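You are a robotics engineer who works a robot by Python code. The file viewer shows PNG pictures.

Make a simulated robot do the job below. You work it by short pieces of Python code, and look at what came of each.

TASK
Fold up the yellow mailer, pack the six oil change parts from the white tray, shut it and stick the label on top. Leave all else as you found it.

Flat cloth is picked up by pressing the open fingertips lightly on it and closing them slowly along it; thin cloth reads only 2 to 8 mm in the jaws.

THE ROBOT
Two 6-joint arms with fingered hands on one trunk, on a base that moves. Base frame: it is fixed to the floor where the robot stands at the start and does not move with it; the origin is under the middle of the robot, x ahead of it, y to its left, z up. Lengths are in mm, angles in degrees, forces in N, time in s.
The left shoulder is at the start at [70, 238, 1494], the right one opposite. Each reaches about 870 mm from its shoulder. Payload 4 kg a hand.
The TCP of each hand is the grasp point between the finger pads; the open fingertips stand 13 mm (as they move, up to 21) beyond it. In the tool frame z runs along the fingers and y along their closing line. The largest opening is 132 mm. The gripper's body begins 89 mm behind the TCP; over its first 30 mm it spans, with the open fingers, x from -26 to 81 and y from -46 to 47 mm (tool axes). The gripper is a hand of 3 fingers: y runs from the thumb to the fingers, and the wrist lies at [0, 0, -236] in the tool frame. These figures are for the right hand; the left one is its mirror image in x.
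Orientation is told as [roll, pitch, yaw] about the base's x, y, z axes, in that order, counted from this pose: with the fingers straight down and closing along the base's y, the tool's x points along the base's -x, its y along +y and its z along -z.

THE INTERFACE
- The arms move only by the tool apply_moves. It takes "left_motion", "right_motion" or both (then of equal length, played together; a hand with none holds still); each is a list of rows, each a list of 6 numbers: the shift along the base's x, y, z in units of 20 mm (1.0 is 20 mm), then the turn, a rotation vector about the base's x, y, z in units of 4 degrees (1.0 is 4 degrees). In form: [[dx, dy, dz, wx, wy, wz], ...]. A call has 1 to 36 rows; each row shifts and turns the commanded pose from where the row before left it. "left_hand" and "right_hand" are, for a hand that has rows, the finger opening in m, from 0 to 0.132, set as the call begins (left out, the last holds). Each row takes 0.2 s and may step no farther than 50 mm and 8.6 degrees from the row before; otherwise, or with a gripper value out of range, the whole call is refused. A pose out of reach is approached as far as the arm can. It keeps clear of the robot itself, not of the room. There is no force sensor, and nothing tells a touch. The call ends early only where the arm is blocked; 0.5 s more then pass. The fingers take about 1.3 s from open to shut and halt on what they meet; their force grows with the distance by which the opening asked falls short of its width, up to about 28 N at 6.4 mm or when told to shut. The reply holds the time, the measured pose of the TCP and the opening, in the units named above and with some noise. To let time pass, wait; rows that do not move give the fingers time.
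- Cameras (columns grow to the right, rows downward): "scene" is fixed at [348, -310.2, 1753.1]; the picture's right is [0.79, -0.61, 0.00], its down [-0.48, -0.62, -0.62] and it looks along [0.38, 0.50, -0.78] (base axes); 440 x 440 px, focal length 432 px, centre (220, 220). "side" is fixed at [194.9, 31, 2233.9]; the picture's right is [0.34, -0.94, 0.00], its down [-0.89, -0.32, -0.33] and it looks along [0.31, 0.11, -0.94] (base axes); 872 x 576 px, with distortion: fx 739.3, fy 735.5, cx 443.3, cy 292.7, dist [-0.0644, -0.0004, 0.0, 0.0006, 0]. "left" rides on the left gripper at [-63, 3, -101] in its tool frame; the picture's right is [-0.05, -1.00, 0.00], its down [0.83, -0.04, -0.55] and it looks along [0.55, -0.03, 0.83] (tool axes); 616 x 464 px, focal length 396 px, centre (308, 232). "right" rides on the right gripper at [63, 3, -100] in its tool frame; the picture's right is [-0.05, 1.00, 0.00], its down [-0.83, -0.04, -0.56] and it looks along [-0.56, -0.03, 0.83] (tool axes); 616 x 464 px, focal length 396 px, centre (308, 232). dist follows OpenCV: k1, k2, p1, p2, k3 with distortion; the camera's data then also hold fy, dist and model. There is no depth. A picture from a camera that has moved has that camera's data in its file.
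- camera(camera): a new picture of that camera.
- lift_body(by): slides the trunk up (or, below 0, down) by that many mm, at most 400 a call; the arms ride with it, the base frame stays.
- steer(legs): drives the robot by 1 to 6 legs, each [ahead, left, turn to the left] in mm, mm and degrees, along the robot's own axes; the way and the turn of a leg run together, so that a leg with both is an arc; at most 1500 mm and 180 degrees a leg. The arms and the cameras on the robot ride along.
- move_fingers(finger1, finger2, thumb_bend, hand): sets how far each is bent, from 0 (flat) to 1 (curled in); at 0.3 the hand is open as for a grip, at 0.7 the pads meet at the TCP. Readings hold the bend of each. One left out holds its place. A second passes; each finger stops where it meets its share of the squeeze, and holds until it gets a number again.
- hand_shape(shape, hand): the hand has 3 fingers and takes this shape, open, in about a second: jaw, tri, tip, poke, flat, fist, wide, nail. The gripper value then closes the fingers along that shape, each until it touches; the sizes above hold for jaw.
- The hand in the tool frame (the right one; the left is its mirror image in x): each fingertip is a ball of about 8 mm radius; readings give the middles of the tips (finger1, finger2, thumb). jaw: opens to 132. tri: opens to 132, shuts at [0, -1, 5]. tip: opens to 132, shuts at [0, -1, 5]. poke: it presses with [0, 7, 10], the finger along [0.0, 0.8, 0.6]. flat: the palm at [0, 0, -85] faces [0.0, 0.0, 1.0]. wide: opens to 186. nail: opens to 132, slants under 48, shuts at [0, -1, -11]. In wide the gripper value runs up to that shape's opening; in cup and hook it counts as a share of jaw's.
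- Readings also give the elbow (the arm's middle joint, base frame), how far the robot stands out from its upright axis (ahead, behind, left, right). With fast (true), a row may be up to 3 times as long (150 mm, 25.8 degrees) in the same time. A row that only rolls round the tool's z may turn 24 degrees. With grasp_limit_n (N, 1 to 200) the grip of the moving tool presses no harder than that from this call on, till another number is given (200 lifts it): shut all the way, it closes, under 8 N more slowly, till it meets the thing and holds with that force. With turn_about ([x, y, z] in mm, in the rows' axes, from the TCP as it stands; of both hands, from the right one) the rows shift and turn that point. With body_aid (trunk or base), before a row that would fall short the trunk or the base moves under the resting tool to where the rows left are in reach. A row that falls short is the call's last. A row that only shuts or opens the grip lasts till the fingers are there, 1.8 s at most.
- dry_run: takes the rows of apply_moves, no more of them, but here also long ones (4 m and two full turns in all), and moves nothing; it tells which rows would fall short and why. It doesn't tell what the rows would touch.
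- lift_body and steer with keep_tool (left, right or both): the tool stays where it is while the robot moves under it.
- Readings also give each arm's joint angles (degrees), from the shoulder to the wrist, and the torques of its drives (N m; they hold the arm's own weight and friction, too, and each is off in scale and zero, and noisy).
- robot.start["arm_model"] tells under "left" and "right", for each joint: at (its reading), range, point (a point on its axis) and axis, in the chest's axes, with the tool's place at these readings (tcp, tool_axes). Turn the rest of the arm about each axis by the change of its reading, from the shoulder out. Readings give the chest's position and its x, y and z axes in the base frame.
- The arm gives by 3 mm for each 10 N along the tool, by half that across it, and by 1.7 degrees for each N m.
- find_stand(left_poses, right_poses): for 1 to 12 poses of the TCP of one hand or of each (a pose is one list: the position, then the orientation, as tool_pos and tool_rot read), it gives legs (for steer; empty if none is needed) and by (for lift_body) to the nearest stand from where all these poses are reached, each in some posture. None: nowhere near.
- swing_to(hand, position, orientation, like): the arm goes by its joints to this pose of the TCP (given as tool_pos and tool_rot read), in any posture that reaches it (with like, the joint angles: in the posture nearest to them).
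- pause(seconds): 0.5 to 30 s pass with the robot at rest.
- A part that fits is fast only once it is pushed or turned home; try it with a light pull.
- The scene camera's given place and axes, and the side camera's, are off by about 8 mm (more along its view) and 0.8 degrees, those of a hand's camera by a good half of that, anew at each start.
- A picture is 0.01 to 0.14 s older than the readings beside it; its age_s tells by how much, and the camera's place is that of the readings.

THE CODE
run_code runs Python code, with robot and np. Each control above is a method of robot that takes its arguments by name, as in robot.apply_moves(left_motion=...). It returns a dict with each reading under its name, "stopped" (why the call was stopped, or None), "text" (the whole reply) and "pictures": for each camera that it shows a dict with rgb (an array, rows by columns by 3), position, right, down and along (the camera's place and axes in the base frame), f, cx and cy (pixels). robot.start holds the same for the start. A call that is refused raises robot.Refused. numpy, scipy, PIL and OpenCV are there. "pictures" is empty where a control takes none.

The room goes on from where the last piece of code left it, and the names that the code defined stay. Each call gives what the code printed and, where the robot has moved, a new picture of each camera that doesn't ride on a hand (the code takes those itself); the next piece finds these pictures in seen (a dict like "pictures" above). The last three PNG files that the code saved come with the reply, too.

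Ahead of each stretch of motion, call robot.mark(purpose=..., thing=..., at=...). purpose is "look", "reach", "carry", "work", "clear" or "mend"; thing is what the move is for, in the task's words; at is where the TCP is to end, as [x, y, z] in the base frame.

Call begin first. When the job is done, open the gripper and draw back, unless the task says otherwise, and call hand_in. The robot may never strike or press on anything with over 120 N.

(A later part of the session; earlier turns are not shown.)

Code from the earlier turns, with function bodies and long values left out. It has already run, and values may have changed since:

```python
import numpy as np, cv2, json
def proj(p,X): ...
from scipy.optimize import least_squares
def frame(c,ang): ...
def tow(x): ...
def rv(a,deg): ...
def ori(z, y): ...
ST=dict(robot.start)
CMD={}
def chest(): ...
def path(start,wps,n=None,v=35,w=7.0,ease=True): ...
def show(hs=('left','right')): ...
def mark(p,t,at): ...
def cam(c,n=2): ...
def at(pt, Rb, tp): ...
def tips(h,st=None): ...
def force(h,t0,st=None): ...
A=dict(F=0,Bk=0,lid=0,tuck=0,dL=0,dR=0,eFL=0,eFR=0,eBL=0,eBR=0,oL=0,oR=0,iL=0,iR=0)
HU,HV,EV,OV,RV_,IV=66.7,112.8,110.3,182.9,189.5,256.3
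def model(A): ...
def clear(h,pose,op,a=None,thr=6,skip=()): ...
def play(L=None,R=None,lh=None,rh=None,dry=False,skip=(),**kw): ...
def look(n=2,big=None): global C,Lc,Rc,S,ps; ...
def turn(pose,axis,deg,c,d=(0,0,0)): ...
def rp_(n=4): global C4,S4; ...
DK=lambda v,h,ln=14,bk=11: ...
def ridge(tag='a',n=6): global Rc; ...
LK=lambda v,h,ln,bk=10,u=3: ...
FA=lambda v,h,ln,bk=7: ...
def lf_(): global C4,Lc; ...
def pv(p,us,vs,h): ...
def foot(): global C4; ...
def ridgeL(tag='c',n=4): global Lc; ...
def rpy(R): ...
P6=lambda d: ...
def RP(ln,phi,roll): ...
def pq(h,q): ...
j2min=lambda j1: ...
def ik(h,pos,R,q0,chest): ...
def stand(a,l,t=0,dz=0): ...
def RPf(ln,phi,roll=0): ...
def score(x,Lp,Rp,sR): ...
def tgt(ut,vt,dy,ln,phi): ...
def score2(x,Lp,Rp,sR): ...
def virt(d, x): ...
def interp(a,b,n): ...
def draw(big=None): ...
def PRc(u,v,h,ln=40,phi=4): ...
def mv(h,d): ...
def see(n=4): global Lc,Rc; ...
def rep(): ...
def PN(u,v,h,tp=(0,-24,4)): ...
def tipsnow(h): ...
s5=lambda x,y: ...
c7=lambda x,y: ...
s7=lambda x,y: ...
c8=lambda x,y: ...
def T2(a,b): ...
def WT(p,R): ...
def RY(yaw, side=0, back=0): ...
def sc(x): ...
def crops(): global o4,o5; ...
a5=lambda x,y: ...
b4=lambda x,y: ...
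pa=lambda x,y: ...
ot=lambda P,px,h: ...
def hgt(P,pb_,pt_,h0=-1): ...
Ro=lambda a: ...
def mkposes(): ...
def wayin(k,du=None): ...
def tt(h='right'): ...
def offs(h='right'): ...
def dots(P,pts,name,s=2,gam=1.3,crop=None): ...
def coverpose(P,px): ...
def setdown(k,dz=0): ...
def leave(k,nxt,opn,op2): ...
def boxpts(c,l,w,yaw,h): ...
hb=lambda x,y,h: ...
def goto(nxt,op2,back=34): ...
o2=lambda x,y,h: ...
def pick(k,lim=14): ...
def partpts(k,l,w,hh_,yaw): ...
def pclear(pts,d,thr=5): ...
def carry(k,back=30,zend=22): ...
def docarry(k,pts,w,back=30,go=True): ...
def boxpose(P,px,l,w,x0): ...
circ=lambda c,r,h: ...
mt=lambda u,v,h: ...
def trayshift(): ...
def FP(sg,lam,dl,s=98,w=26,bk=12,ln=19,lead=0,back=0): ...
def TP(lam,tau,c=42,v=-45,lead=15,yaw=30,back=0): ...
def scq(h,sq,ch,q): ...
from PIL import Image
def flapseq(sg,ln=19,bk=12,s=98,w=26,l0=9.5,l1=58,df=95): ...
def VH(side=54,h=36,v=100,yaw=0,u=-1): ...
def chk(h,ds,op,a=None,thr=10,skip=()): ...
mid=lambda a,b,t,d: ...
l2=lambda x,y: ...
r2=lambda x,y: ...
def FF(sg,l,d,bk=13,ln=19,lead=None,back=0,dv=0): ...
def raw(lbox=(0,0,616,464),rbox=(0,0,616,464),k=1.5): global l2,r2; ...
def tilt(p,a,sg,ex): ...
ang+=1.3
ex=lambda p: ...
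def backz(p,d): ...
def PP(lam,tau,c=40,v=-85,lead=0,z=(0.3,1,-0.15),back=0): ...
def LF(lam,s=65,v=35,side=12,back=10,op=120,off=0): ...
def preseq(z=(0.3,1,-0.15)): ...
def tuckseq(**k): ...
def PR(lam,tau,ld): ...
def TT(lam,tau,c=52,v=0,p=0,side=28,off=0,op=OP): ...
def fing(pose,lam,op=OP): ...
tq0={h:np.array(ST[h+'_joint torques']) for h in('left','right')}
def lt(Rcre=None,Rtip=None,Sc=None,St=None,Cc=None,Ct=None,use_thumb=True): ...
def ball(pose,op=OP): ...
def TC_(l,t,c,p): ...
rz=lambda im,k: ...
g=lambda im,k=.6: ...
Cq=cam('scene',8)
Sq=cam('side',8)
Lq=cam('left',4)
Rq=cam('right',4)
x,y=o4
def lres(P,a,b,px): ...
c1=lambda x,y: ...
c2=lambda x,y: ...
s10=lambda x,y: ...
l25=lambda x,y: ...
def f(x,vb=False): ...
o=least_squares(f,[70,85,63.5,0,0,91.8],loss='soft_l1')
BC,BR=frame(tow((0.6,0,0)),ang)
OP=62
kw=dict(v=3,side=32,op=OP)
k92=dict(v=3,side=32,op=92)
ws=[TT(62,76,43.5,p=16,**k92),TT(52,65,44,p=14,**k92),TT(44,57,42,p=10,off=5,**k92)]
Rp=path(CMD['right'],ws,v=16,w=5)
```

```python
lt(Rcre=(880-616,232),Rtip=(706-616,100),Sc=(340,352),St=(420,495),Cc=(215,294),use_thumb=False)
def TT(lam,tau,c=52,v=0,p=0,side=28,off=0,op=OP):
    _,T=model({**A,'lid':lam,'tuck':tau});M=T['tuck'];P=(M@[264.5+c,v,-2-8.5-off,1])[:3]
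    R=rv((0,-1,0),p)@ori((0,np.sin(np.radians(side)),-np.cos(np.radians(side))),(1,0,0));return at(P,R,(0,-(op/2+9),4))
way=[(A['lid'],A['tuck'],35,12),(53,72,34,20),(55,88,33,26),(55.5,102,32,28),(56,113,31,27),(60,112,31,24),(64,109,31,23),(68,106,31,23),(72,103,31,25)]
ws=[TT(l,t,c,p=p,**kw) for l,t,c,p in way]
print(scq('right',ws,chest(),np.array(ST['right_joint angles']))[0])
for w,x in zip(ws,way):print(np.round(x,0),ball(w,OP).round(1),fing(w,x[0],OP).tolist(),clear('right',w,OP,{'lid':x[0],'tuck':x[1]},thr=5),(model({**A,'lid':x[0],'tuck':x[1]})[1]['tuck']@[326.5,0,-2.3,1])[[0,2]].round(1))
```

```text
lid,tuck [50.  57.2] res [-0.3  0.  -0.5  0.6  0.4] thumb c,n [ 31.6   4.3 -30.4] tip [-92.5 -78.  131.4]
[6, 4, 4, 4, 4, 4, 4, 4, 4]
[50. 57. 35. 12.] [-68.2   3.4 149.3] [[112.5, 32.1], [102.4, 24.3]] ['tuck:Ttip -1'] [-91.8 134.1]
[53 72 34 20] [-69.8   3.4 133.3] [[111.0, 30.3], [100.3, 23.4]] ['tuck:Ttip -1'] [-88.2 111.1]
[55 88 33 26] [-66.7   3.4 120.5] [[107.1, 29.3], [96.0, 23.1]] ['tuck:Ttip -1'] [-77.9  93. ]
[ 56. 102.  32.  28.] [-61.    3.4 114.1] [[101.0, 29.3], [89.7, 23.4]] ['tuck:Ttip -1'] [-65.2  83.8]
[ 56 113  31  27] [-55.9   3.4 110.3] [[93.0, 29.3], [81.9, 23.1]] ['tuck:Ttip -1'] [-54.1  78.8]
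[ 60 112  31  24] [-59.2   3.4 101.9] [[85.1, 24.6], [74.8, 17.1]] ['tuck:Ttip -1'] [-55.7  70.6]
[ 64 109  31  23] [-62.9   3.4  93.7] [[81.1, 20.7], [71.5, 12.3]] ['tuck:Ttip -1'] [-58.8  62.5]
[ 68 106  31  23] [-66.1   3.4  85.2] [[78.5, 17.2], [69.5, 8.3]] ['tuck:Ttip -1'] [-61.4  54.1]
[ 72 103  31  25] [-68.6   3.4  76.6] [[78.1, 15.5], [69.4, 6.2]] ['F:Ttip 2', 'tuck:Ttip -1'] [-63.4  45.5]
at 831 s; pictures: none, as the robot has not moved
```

```python
tq0['right']=np.array(ST['right_joint torques'])
def TB(l,t,c,p,b):
    q=TT(l,t,c,p=p,**kw);return q[0]+BR@np.array(b,float),q[1]
ws=[TB(50,57,36,12,(3.4,0,-1)),TB(53,72,35,16,(4.5,0,-2)),TB(55,88,33,18,(5.5,0,-2)),TB(55.5,102,31.5,17,(6,0,-2)),TB(56,112,30,15,(6,0,-1.5))]
print([fing(w,l,OP)[1].tolist() for w,l in zip(ws,(50,53,55,55.5,56))])
Rp=path(CMD['right'],ws,v=10,w=5);print(len(Rp))
mark('work','tuck flap of the yellow mailer',ws[-1][0]);play(None,Rp,None,OP);show();print(tips('left').round(1),tips('right').round(1),ST['right_fingertips'],BR.T@force('right',tq0['right']))
A.update(lid=56,tuck=112);look(3)
```

```text
[[99.7, 24.9], [91.6, 20.0], [81.6, 17.8], [71.7, 16.3], [64.3, 15.4]]
8
left box pos [ -3.4 114.5  39.3] meas-cmd [0.1 0.9 2.3] rot dev [-0.1  0.1  0.3] w 129.6 wide q [42.4, -2.7, 0.0, 34.6, 49.4, -77.6, -6.7] tq [12.99, -1.24, -0.16, 3.95, 0.18, -1.2, -0.23]
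right box pos [-18.    1.  126.5] meas-cmd [-5.2  0.1  2.3] rot dev [-0.3  0.4  0. ] w 68.7 wide q [26.5, -4.8, 0.0, 84.5, 26.7, -94.2, 5.3] tq [13.99, -0.86, -0.21, 5.24, -0.12, 1.58, -0.06]
[[ 74.1 111.   46.2]
 [ 61.  121.8  24.3]
 [-75.3 104.   36.3]] [[ 19.   13.3 138.1]
 [ 22.1  -6.7 126.1]
 [-62.9   2.8 111.8]] [[11.4, 38.7, 4.8], [-12.1, 38.7, 4.9], [0.1, -47.2, 3.5]] [-5.2  1.2  2.5]
at 834 s; pictures: scene, side, a.png, b.png, c.png
```

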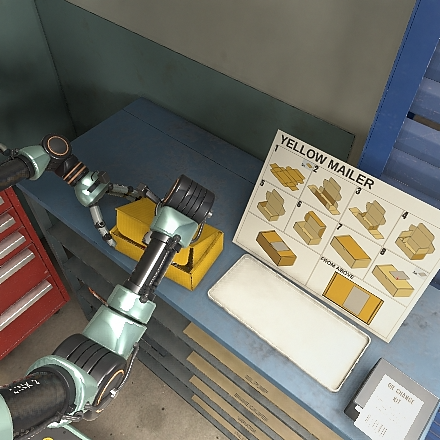

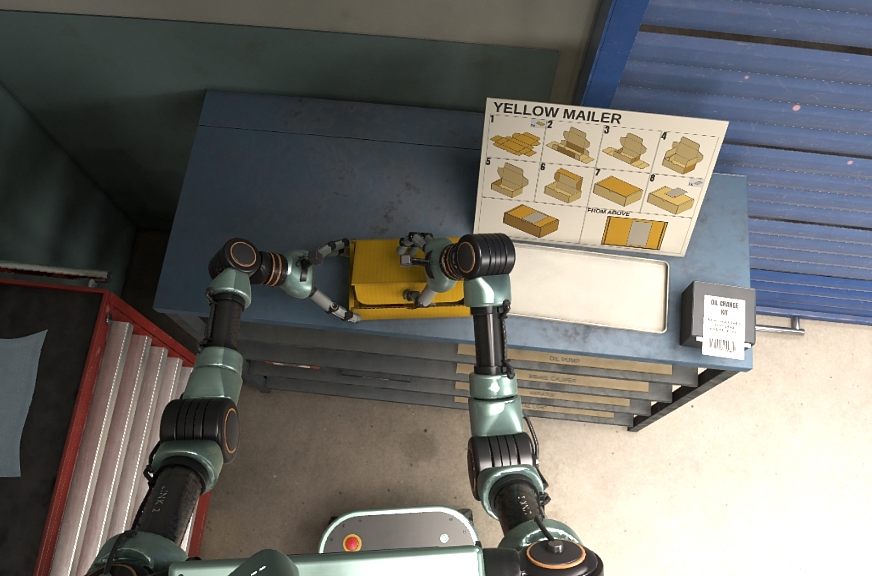

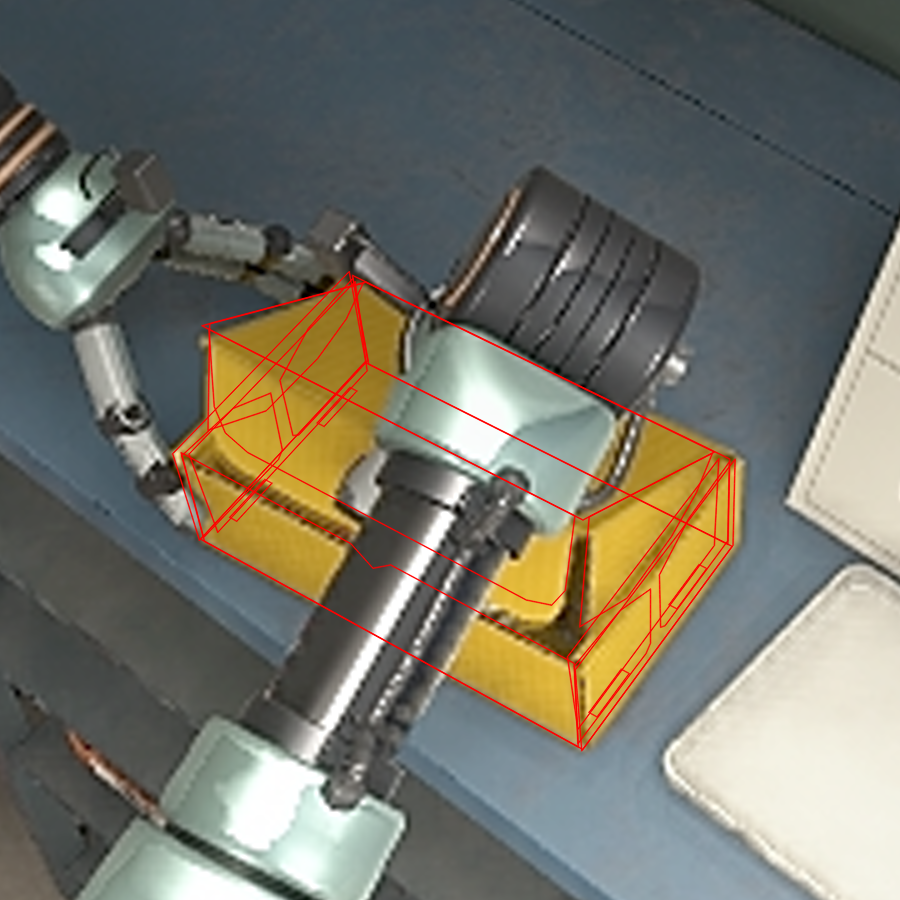

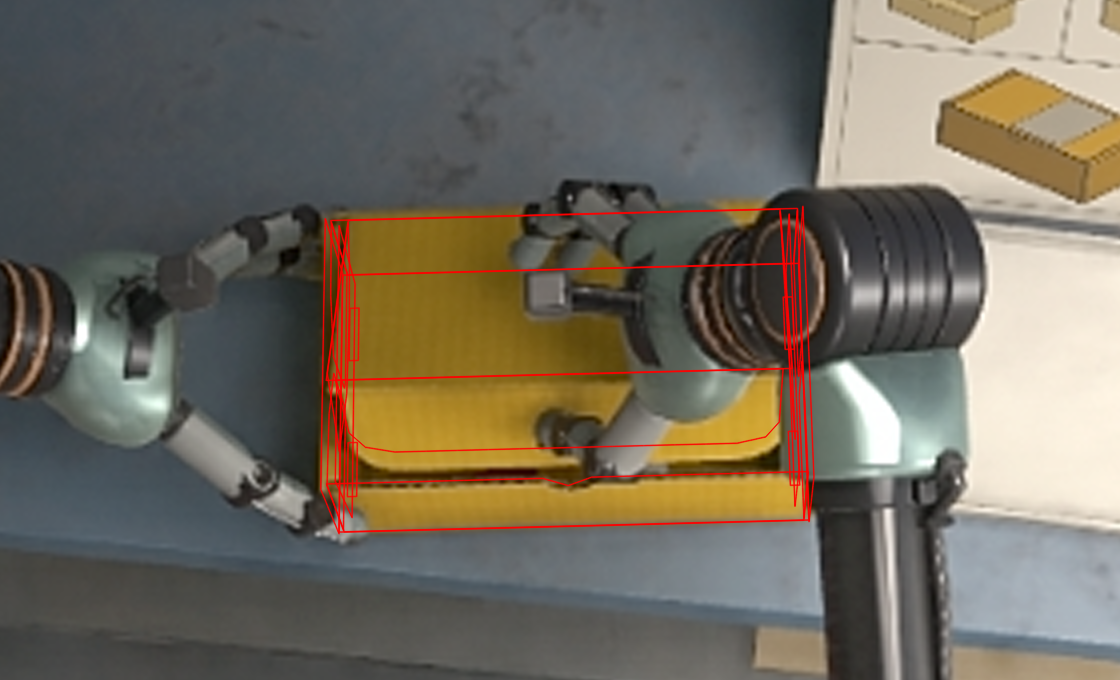

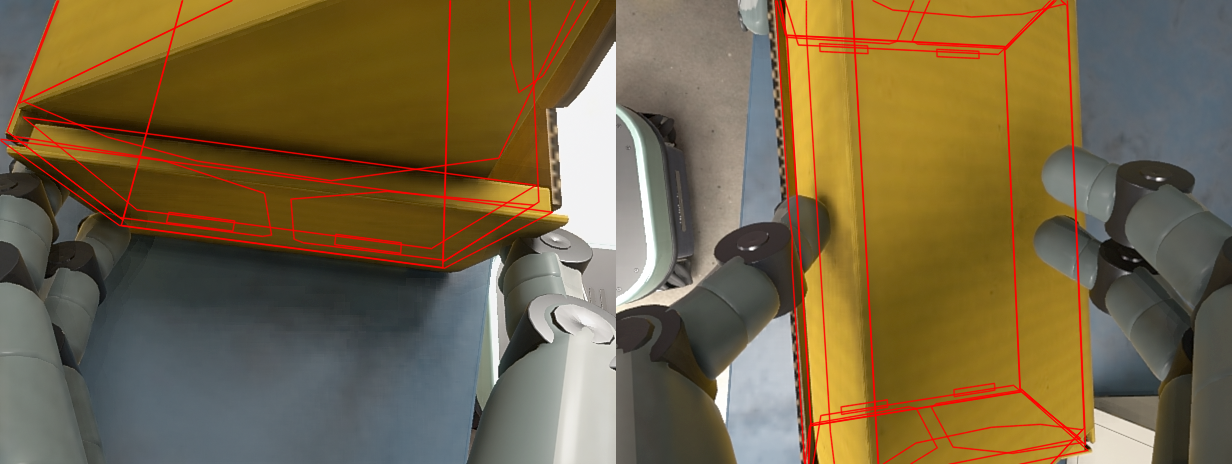

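```python
def zoom():
    global Cq,Sq,Lq,Rq
    Cq=cam('scene',6);Sq=cam('side',6);Lq=cam('left',3);Rq=cam('right',3);crops();x,y=o5
    Image.fromarray(np.hstack([rz(Cq['rgb'][y+80:y+155,x+90:x+160],10),rz(Cq['rgb'][y+50:y+125,x+20:x+90],10)])).save('a.png')
    x,y=o4;Image.fromarray(rz(Sq['rgb'][y+45:y+140,x+72:x+212],10)).save('b.png')
    Image.fromarray(np.hstack([g(rz(Lq['rgb'][0:300,400:616],3)),rz(Rq['rgb'][0:225,130:260],4),rz(Rq['rgb'][239:464,150:280],4)])).save('c.png')
zoom()
```

```text
at 834 s; pictures: a.png, b.png, c.png
```

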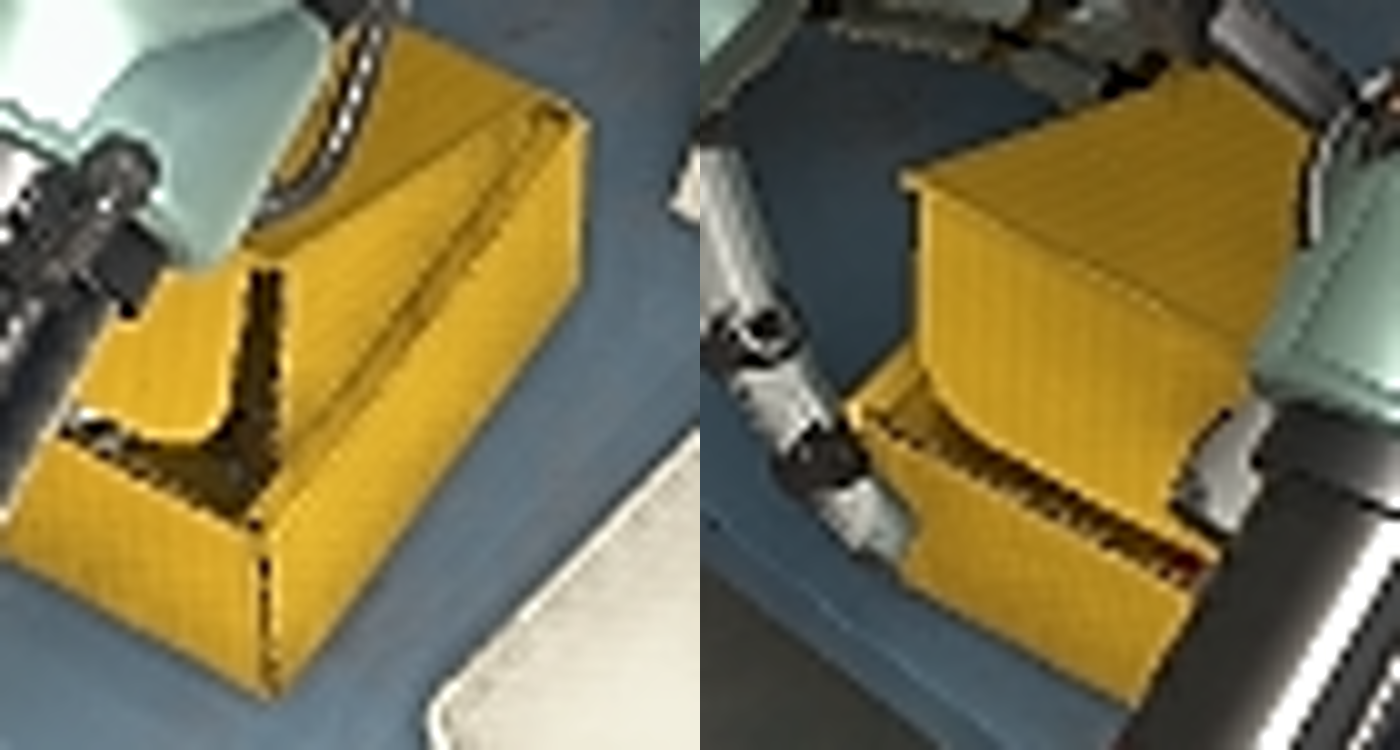

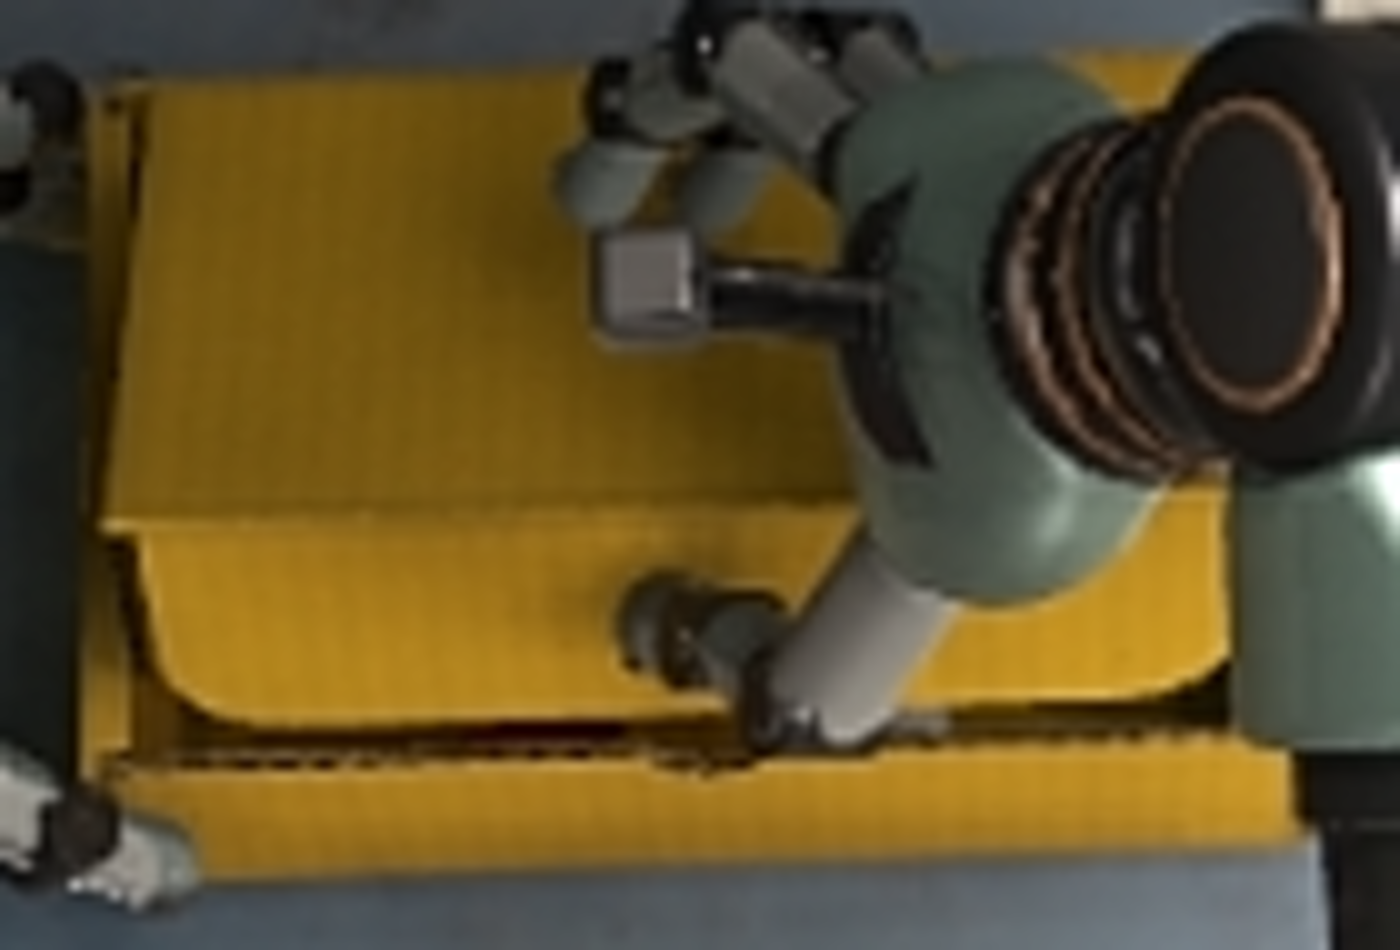

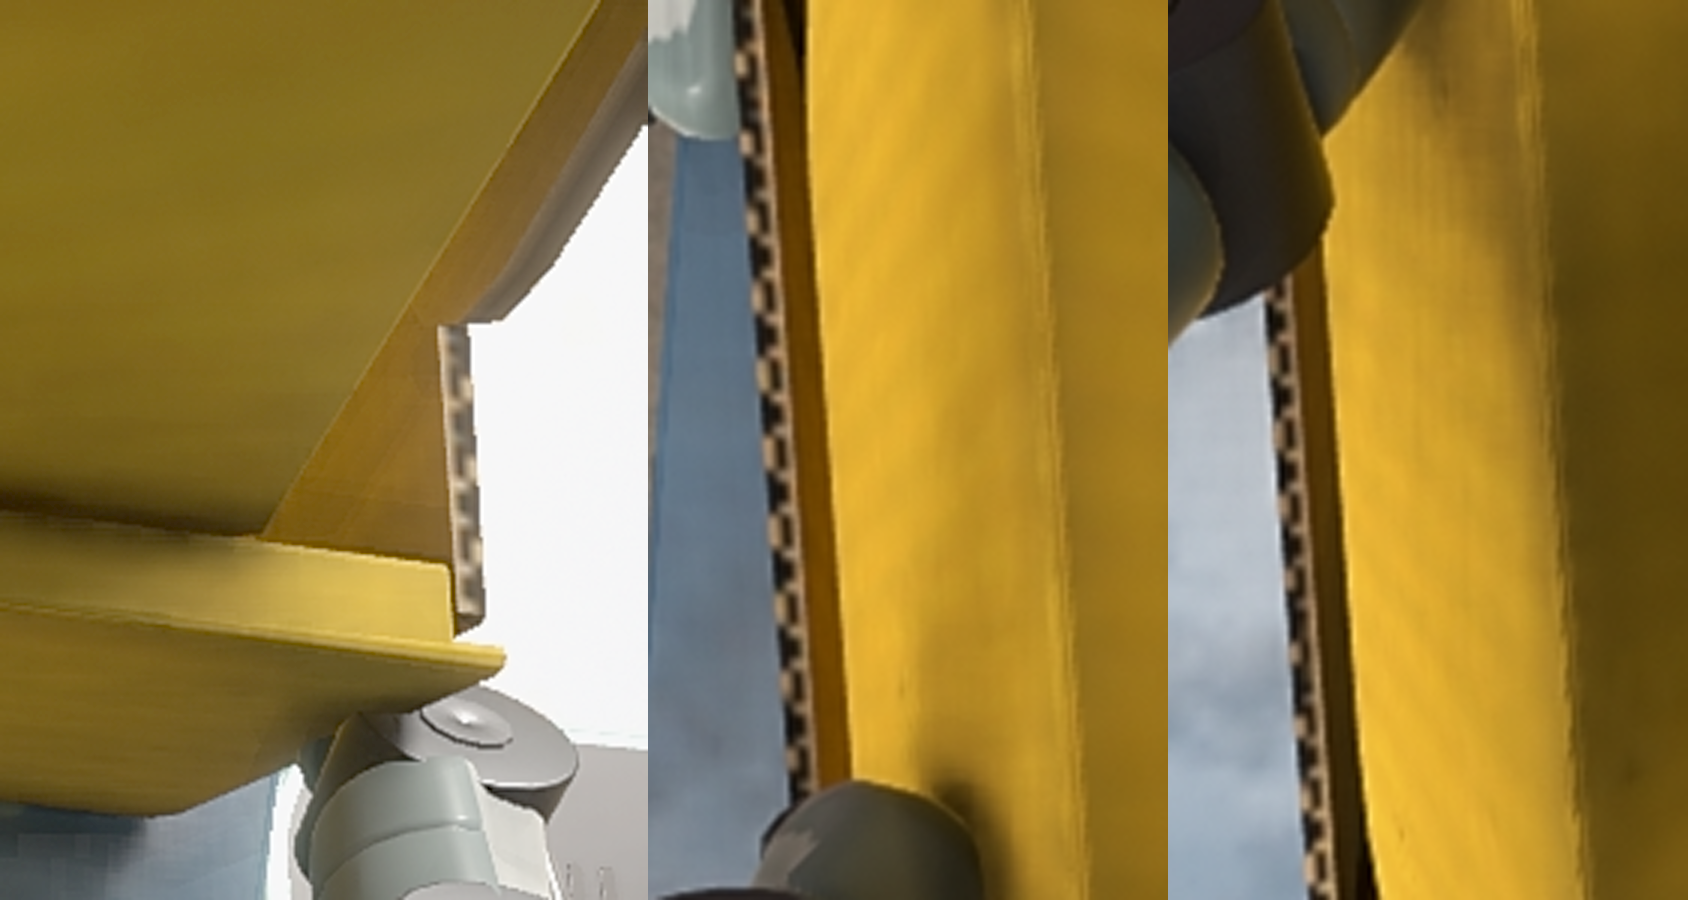

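```python
tb=tips('right')[2];c0=CMD['right']
ws=[turn(c0,(0,1,0),a,tb,d) for a,d in[(0,(2.5,0,-3)),(1,(2.5,0,-9)),(2,(1.5,0,-16)),(3.5,(-.5,0,-24))]]
Rp=path(c0,ws,v=6,w=3);print(len(Rp))
mark('work','lid of the yellow mailer',ws[-1][0]);play(None,Rp);show();print(tips('left').round(1),tips('right').round(1),ST['right_fingertips'],BR.T@force('right',tq0['right']));zoom()
```

```text
6
left box pos [ -3.3 114.5  39.2] meas-cmd [0.2 0.8 2.2] rot dev [-0.1  0.1  0.6] w 129.6 wide q [42.2, -2.7, 0.0, 34.8, 49.4, -77.5, -6.6] tq [12.56, -1.15, -0.12, 4.76, 0.04, -1.1, -0.3]
right box pos [-17.    2.9 102.1] meas-cmd [-4.5  2.   5. ] rot dev [-0.1 -0.3  0.3] w 61.2 wide q [27.6, -4.4, 0.0, 78.6, 27.2, -92.3, 4.4] tq [10.97, -0.23, -0.29, 4.07, -0.49, 0.79, 0.03]
[[ 74.2 111.3  46.1]
 [ 62.6 124.   25.3]
 [-75.1 103.6  36.2]] [[ 20.4  15.3 111.9]
 [ 25.6  -4.4 100.3]
 [-53.7   4.5  90.8]] [[11.4, 38.7, 4.8], [-11.9, 41.3, 4.9], [-0.3, -38.2, 4.0]] [-2.3  0.9  5.9]
at 835 s; pictures: scene, side, a.png, b.png, c.png
```

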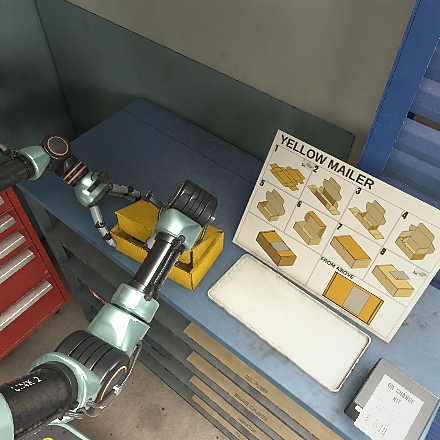

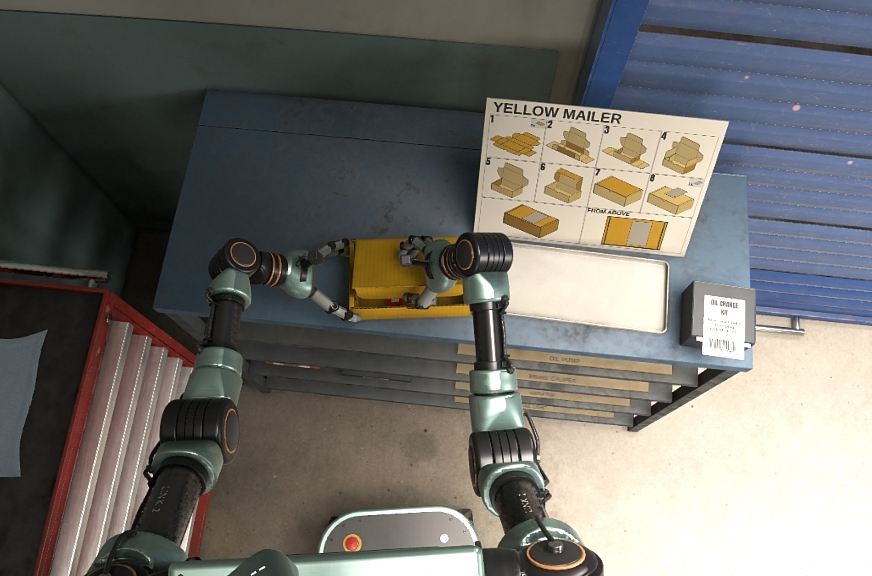

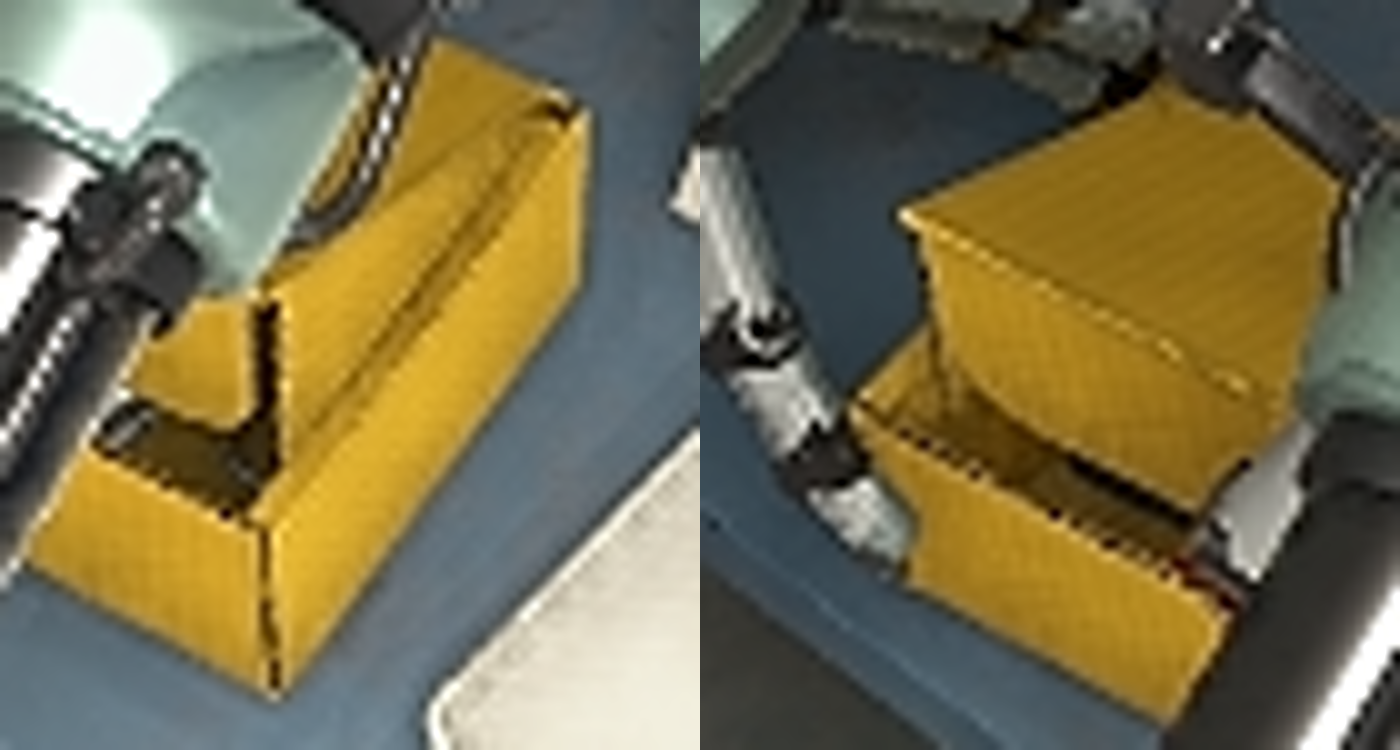

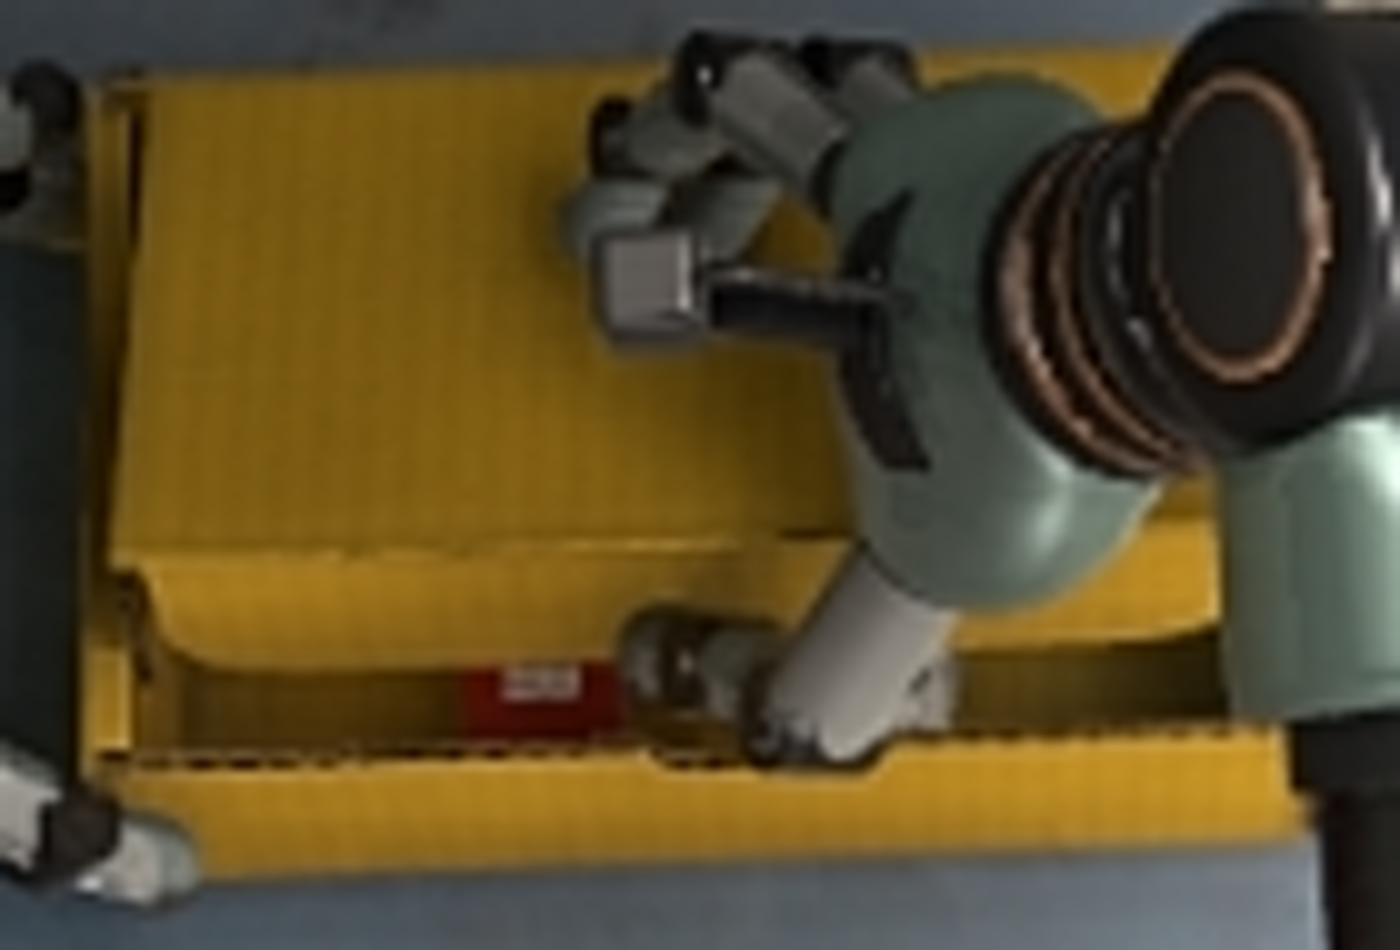

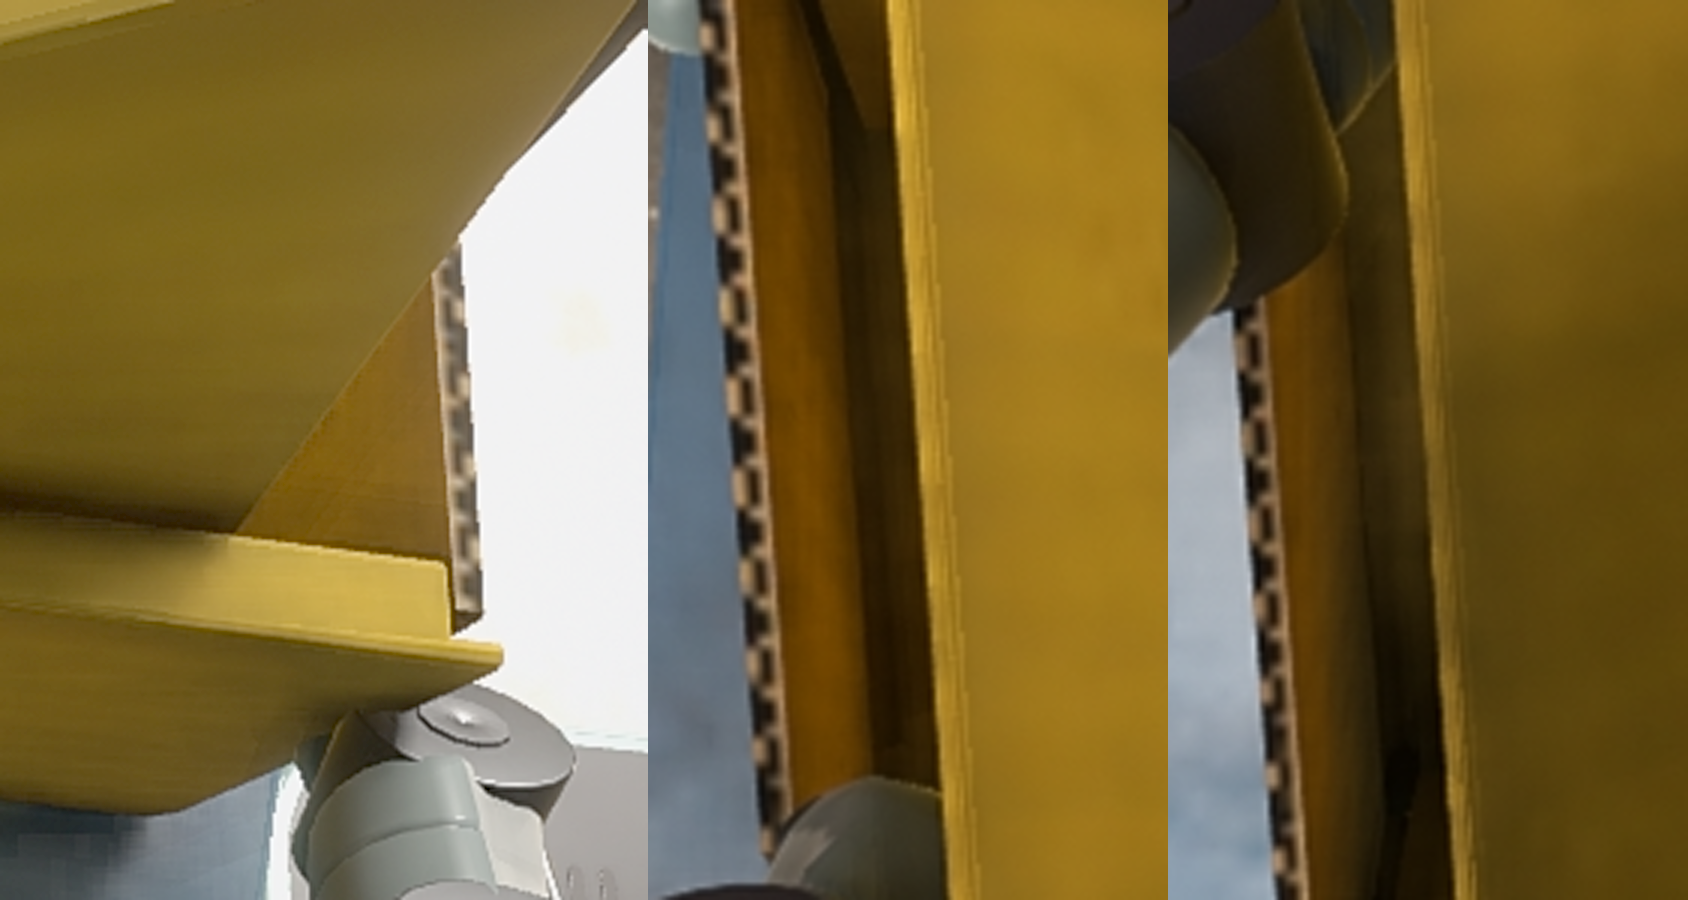

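```python
tb=tips('right')[2];c0=CMD['right']
ws=[turn(c0,(0,1,0),a,tb,d) for a,d in[(2,(-2,-1,-5)),(3.5,(-6,-2,-12))]]
Rp=path(c0,ws,v=5,w=2);print(len(Rp))
play(None,Rp);show();print(tips('right').round(1),ST['right_fingertips'],BR.T@force('right',tq0['right']));zoom()
```

```text
5
left box pos [ -5.2 114.1  39.2] meas-cmd [-1.7  0.4  2.2] rot dev [-0.1  0.2  0.7] w 129.5 wide q [42.3, -2.7, 0.0, 34.6, 49.4, -77.3, -6.4] tq [12.6, -1.15, -0.14, 4.85, 0.0, -1.17, -0.35]
right box pos [-21.1   2.   92.7] meas-cmd [-2.9  3.1 10.1] rot dev [ 0.1 -2.2  0.5] w 63.1 wide q [27.8, -4.0, 0.0, 76.7, 28.0, -92.2, 4.4] tq [7.79, 2.23, -0.09, 0.65, -1.73, -0.15, 0.6]
[[ 10.8  15.  100.6]
 [ 25.2  -5.8  90.3]
 [-60.2   3.1  82. ]] [[11.9, 32.9, 5.0], [-12.6, 45.1, 4.6], [-0.7, -40.3, 3.9]] [ 1.1  3.  11.6]
at 837 s; pictures: scene, side, a.png, b.png, c.png
```

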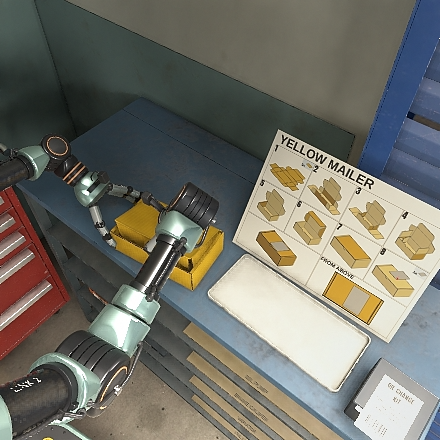

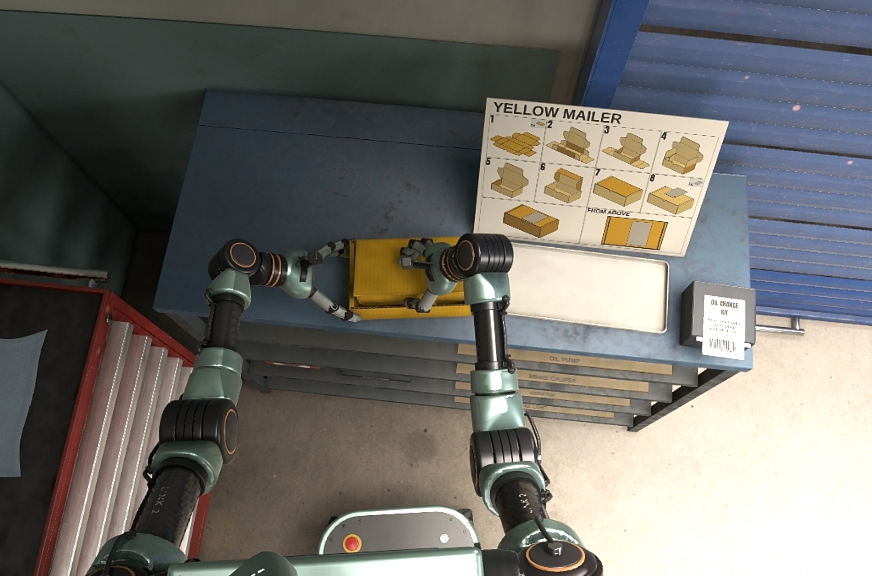

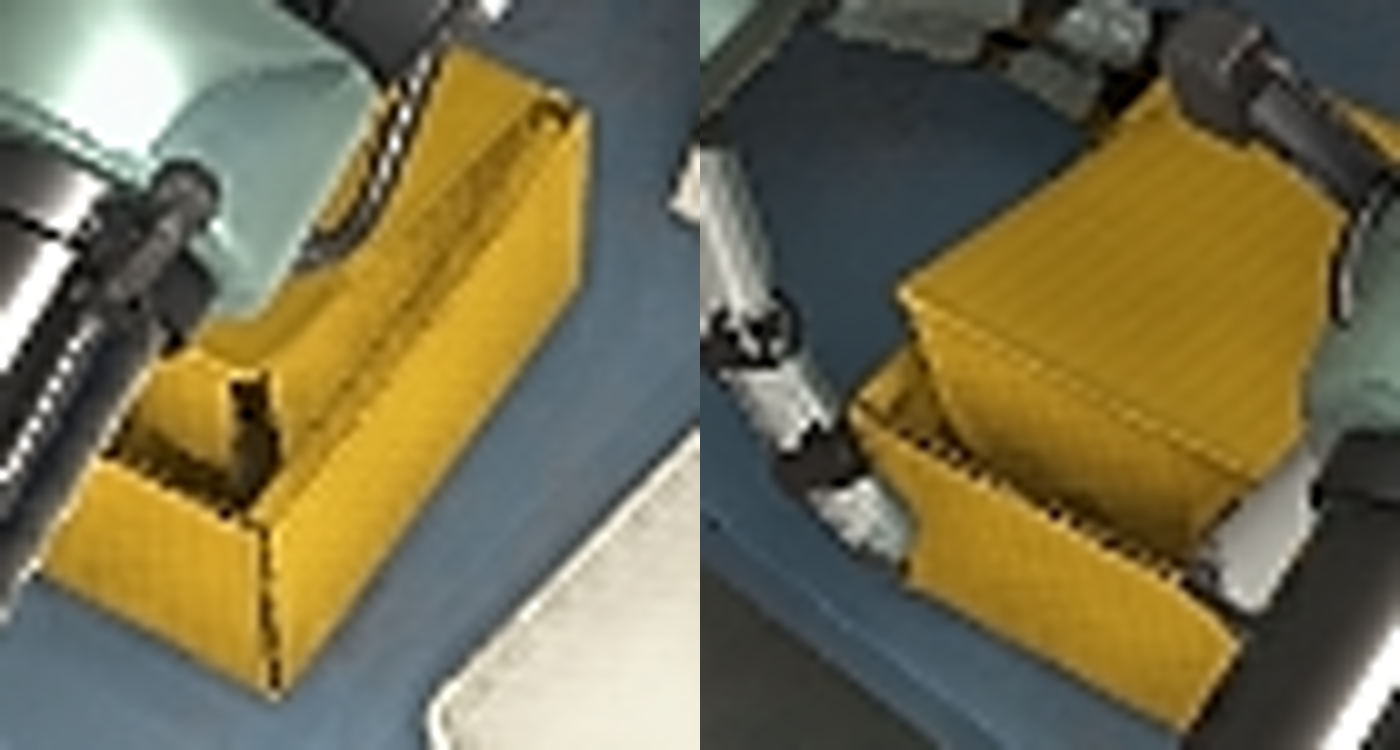

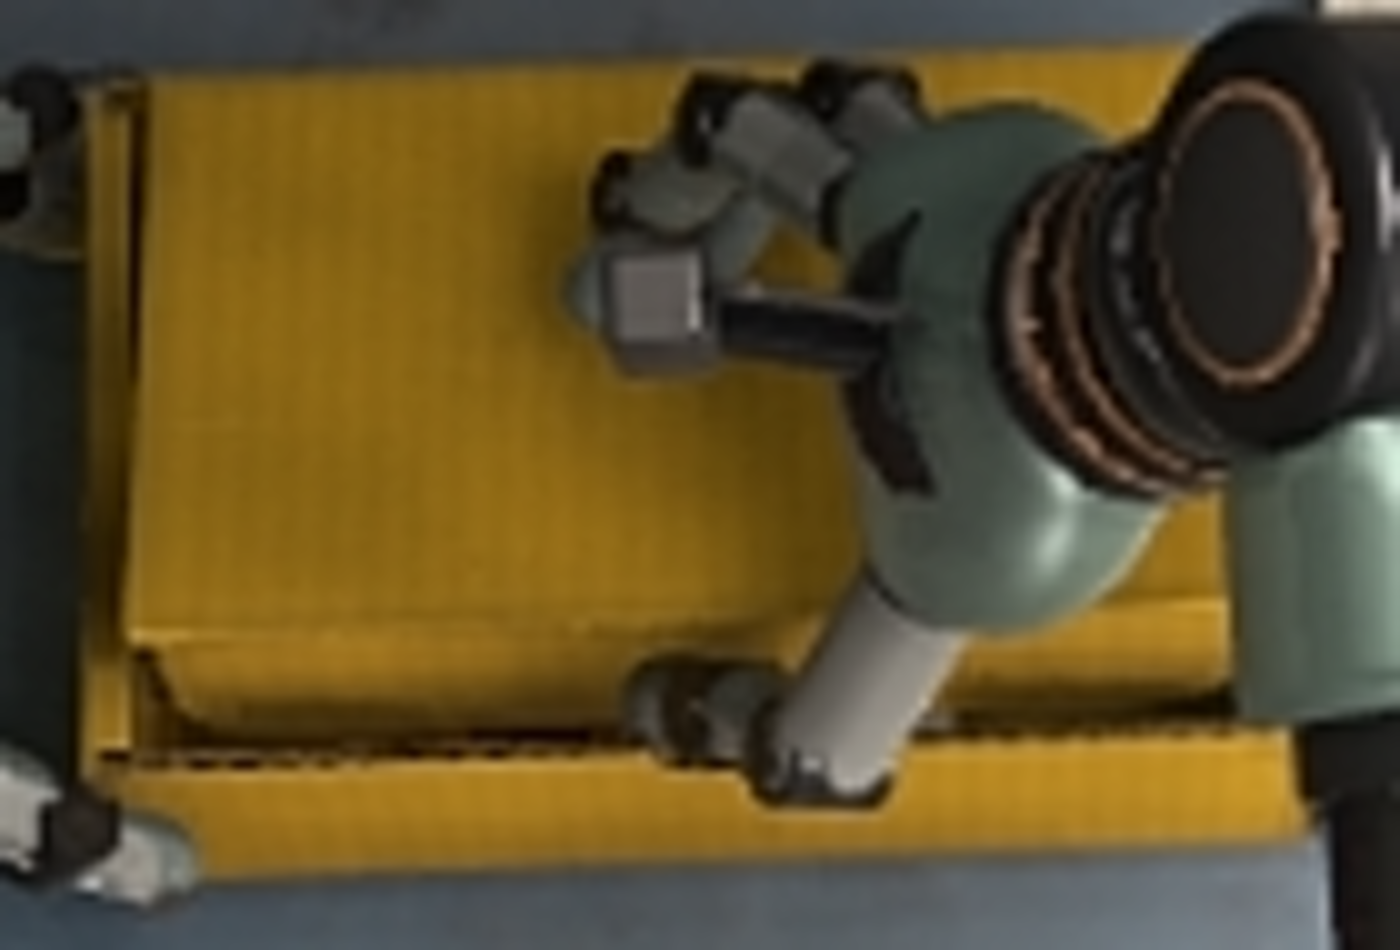

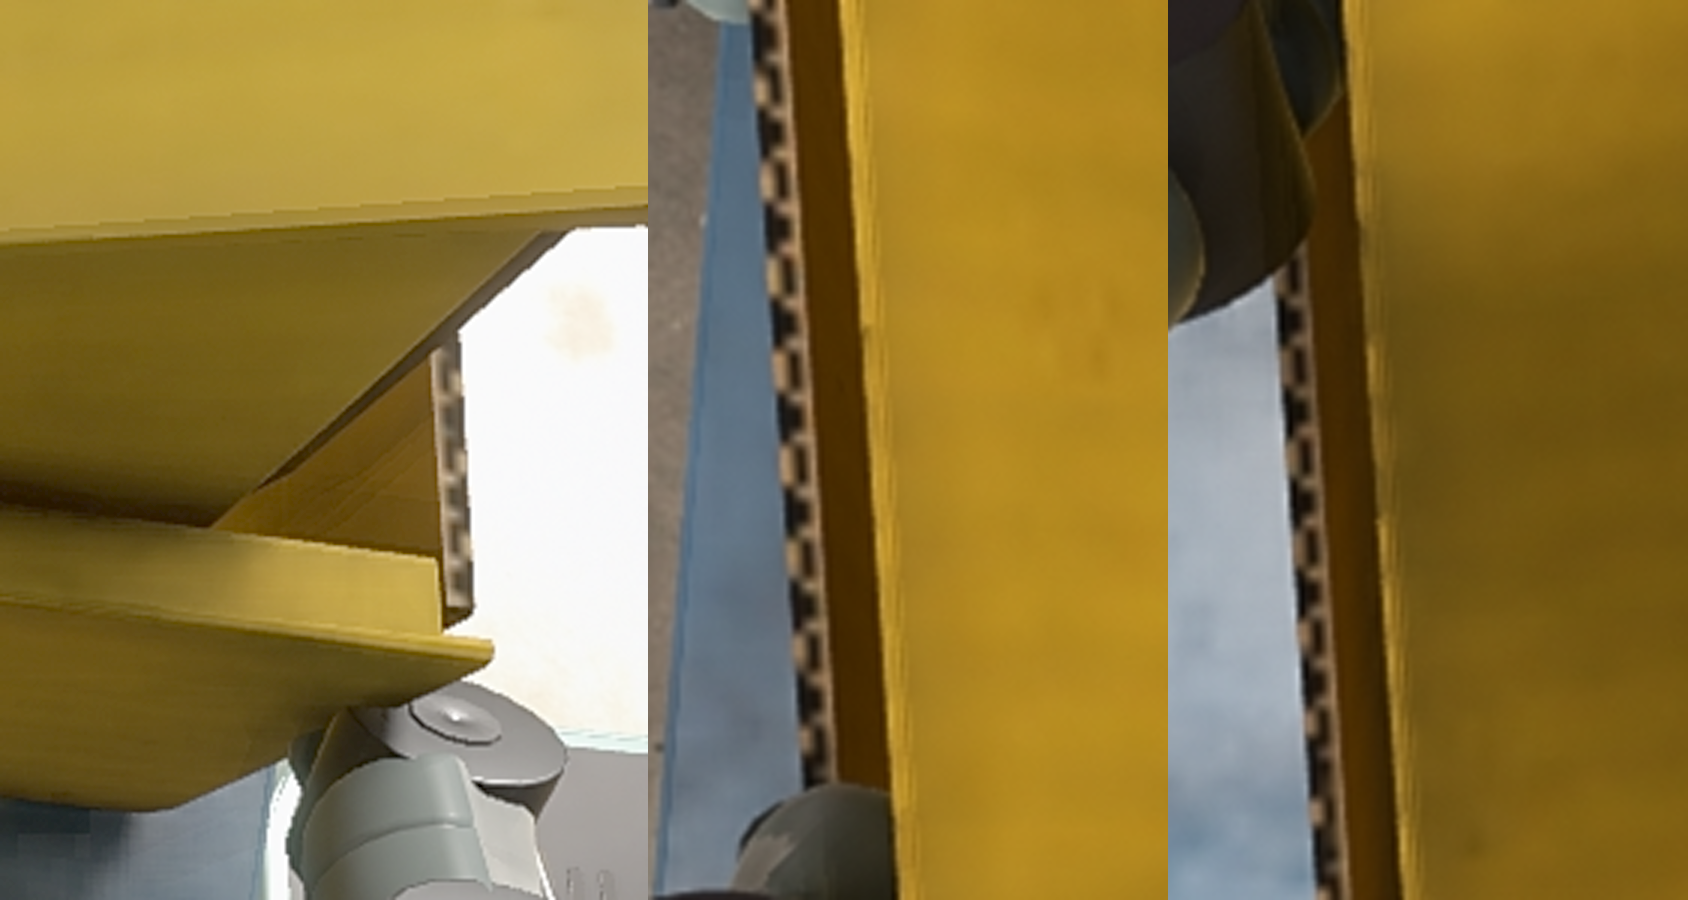

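```python
fb=tips('right')[1];p,R=turn(CMD['right'],(0,1,0),1.5,fb);w=(p-R[:,1]*14,R)
play(None,[mid(CMD['right'],w,.6,(0,0,0)),w],None,90);show();print(tips('right').round(1),ST['right_fingertips'],BR.T@force('right',tq0['right']));zoom()
```

```text
left box pos [ -2.5 114.8  39.3] meas-cmd [1.1 1.2 2.3] rot dev [-0.   0.1  0.6] w 128.9 wide q [41.9, -2.6, 0.0, 35.4, 49.3, -77.6, -6.3] tq [12.92, -1.91, -0.16, 5.04, 0.25, -0.73, -0.29]
right box pos [-36.2   1.1  87.1] meas-cmd [-3.8  2.2  4.9] rot dev [-0.1 -1.1  0.3] w 87.6 wide q [26.4, -4.1, 0.0, 78.2, 27.9, -94.7, 5.8] tq [11.44, 0.05, -0.24, 3.45, -0.28, 0.11, 0.16]
[[ 14.6  14.8  95.4]
 [ 18.7  -5.8  83.1]
 [-89.1   3.2  76.9]] [[12.2, 51.5, 5.8], [-12.1, 53.8, 5.7], [0.4, -53.8, 4.0]] [1.3 0.8 3.7]
at 838 s; pictures: scene, side, a.png, b.png, c.png
```

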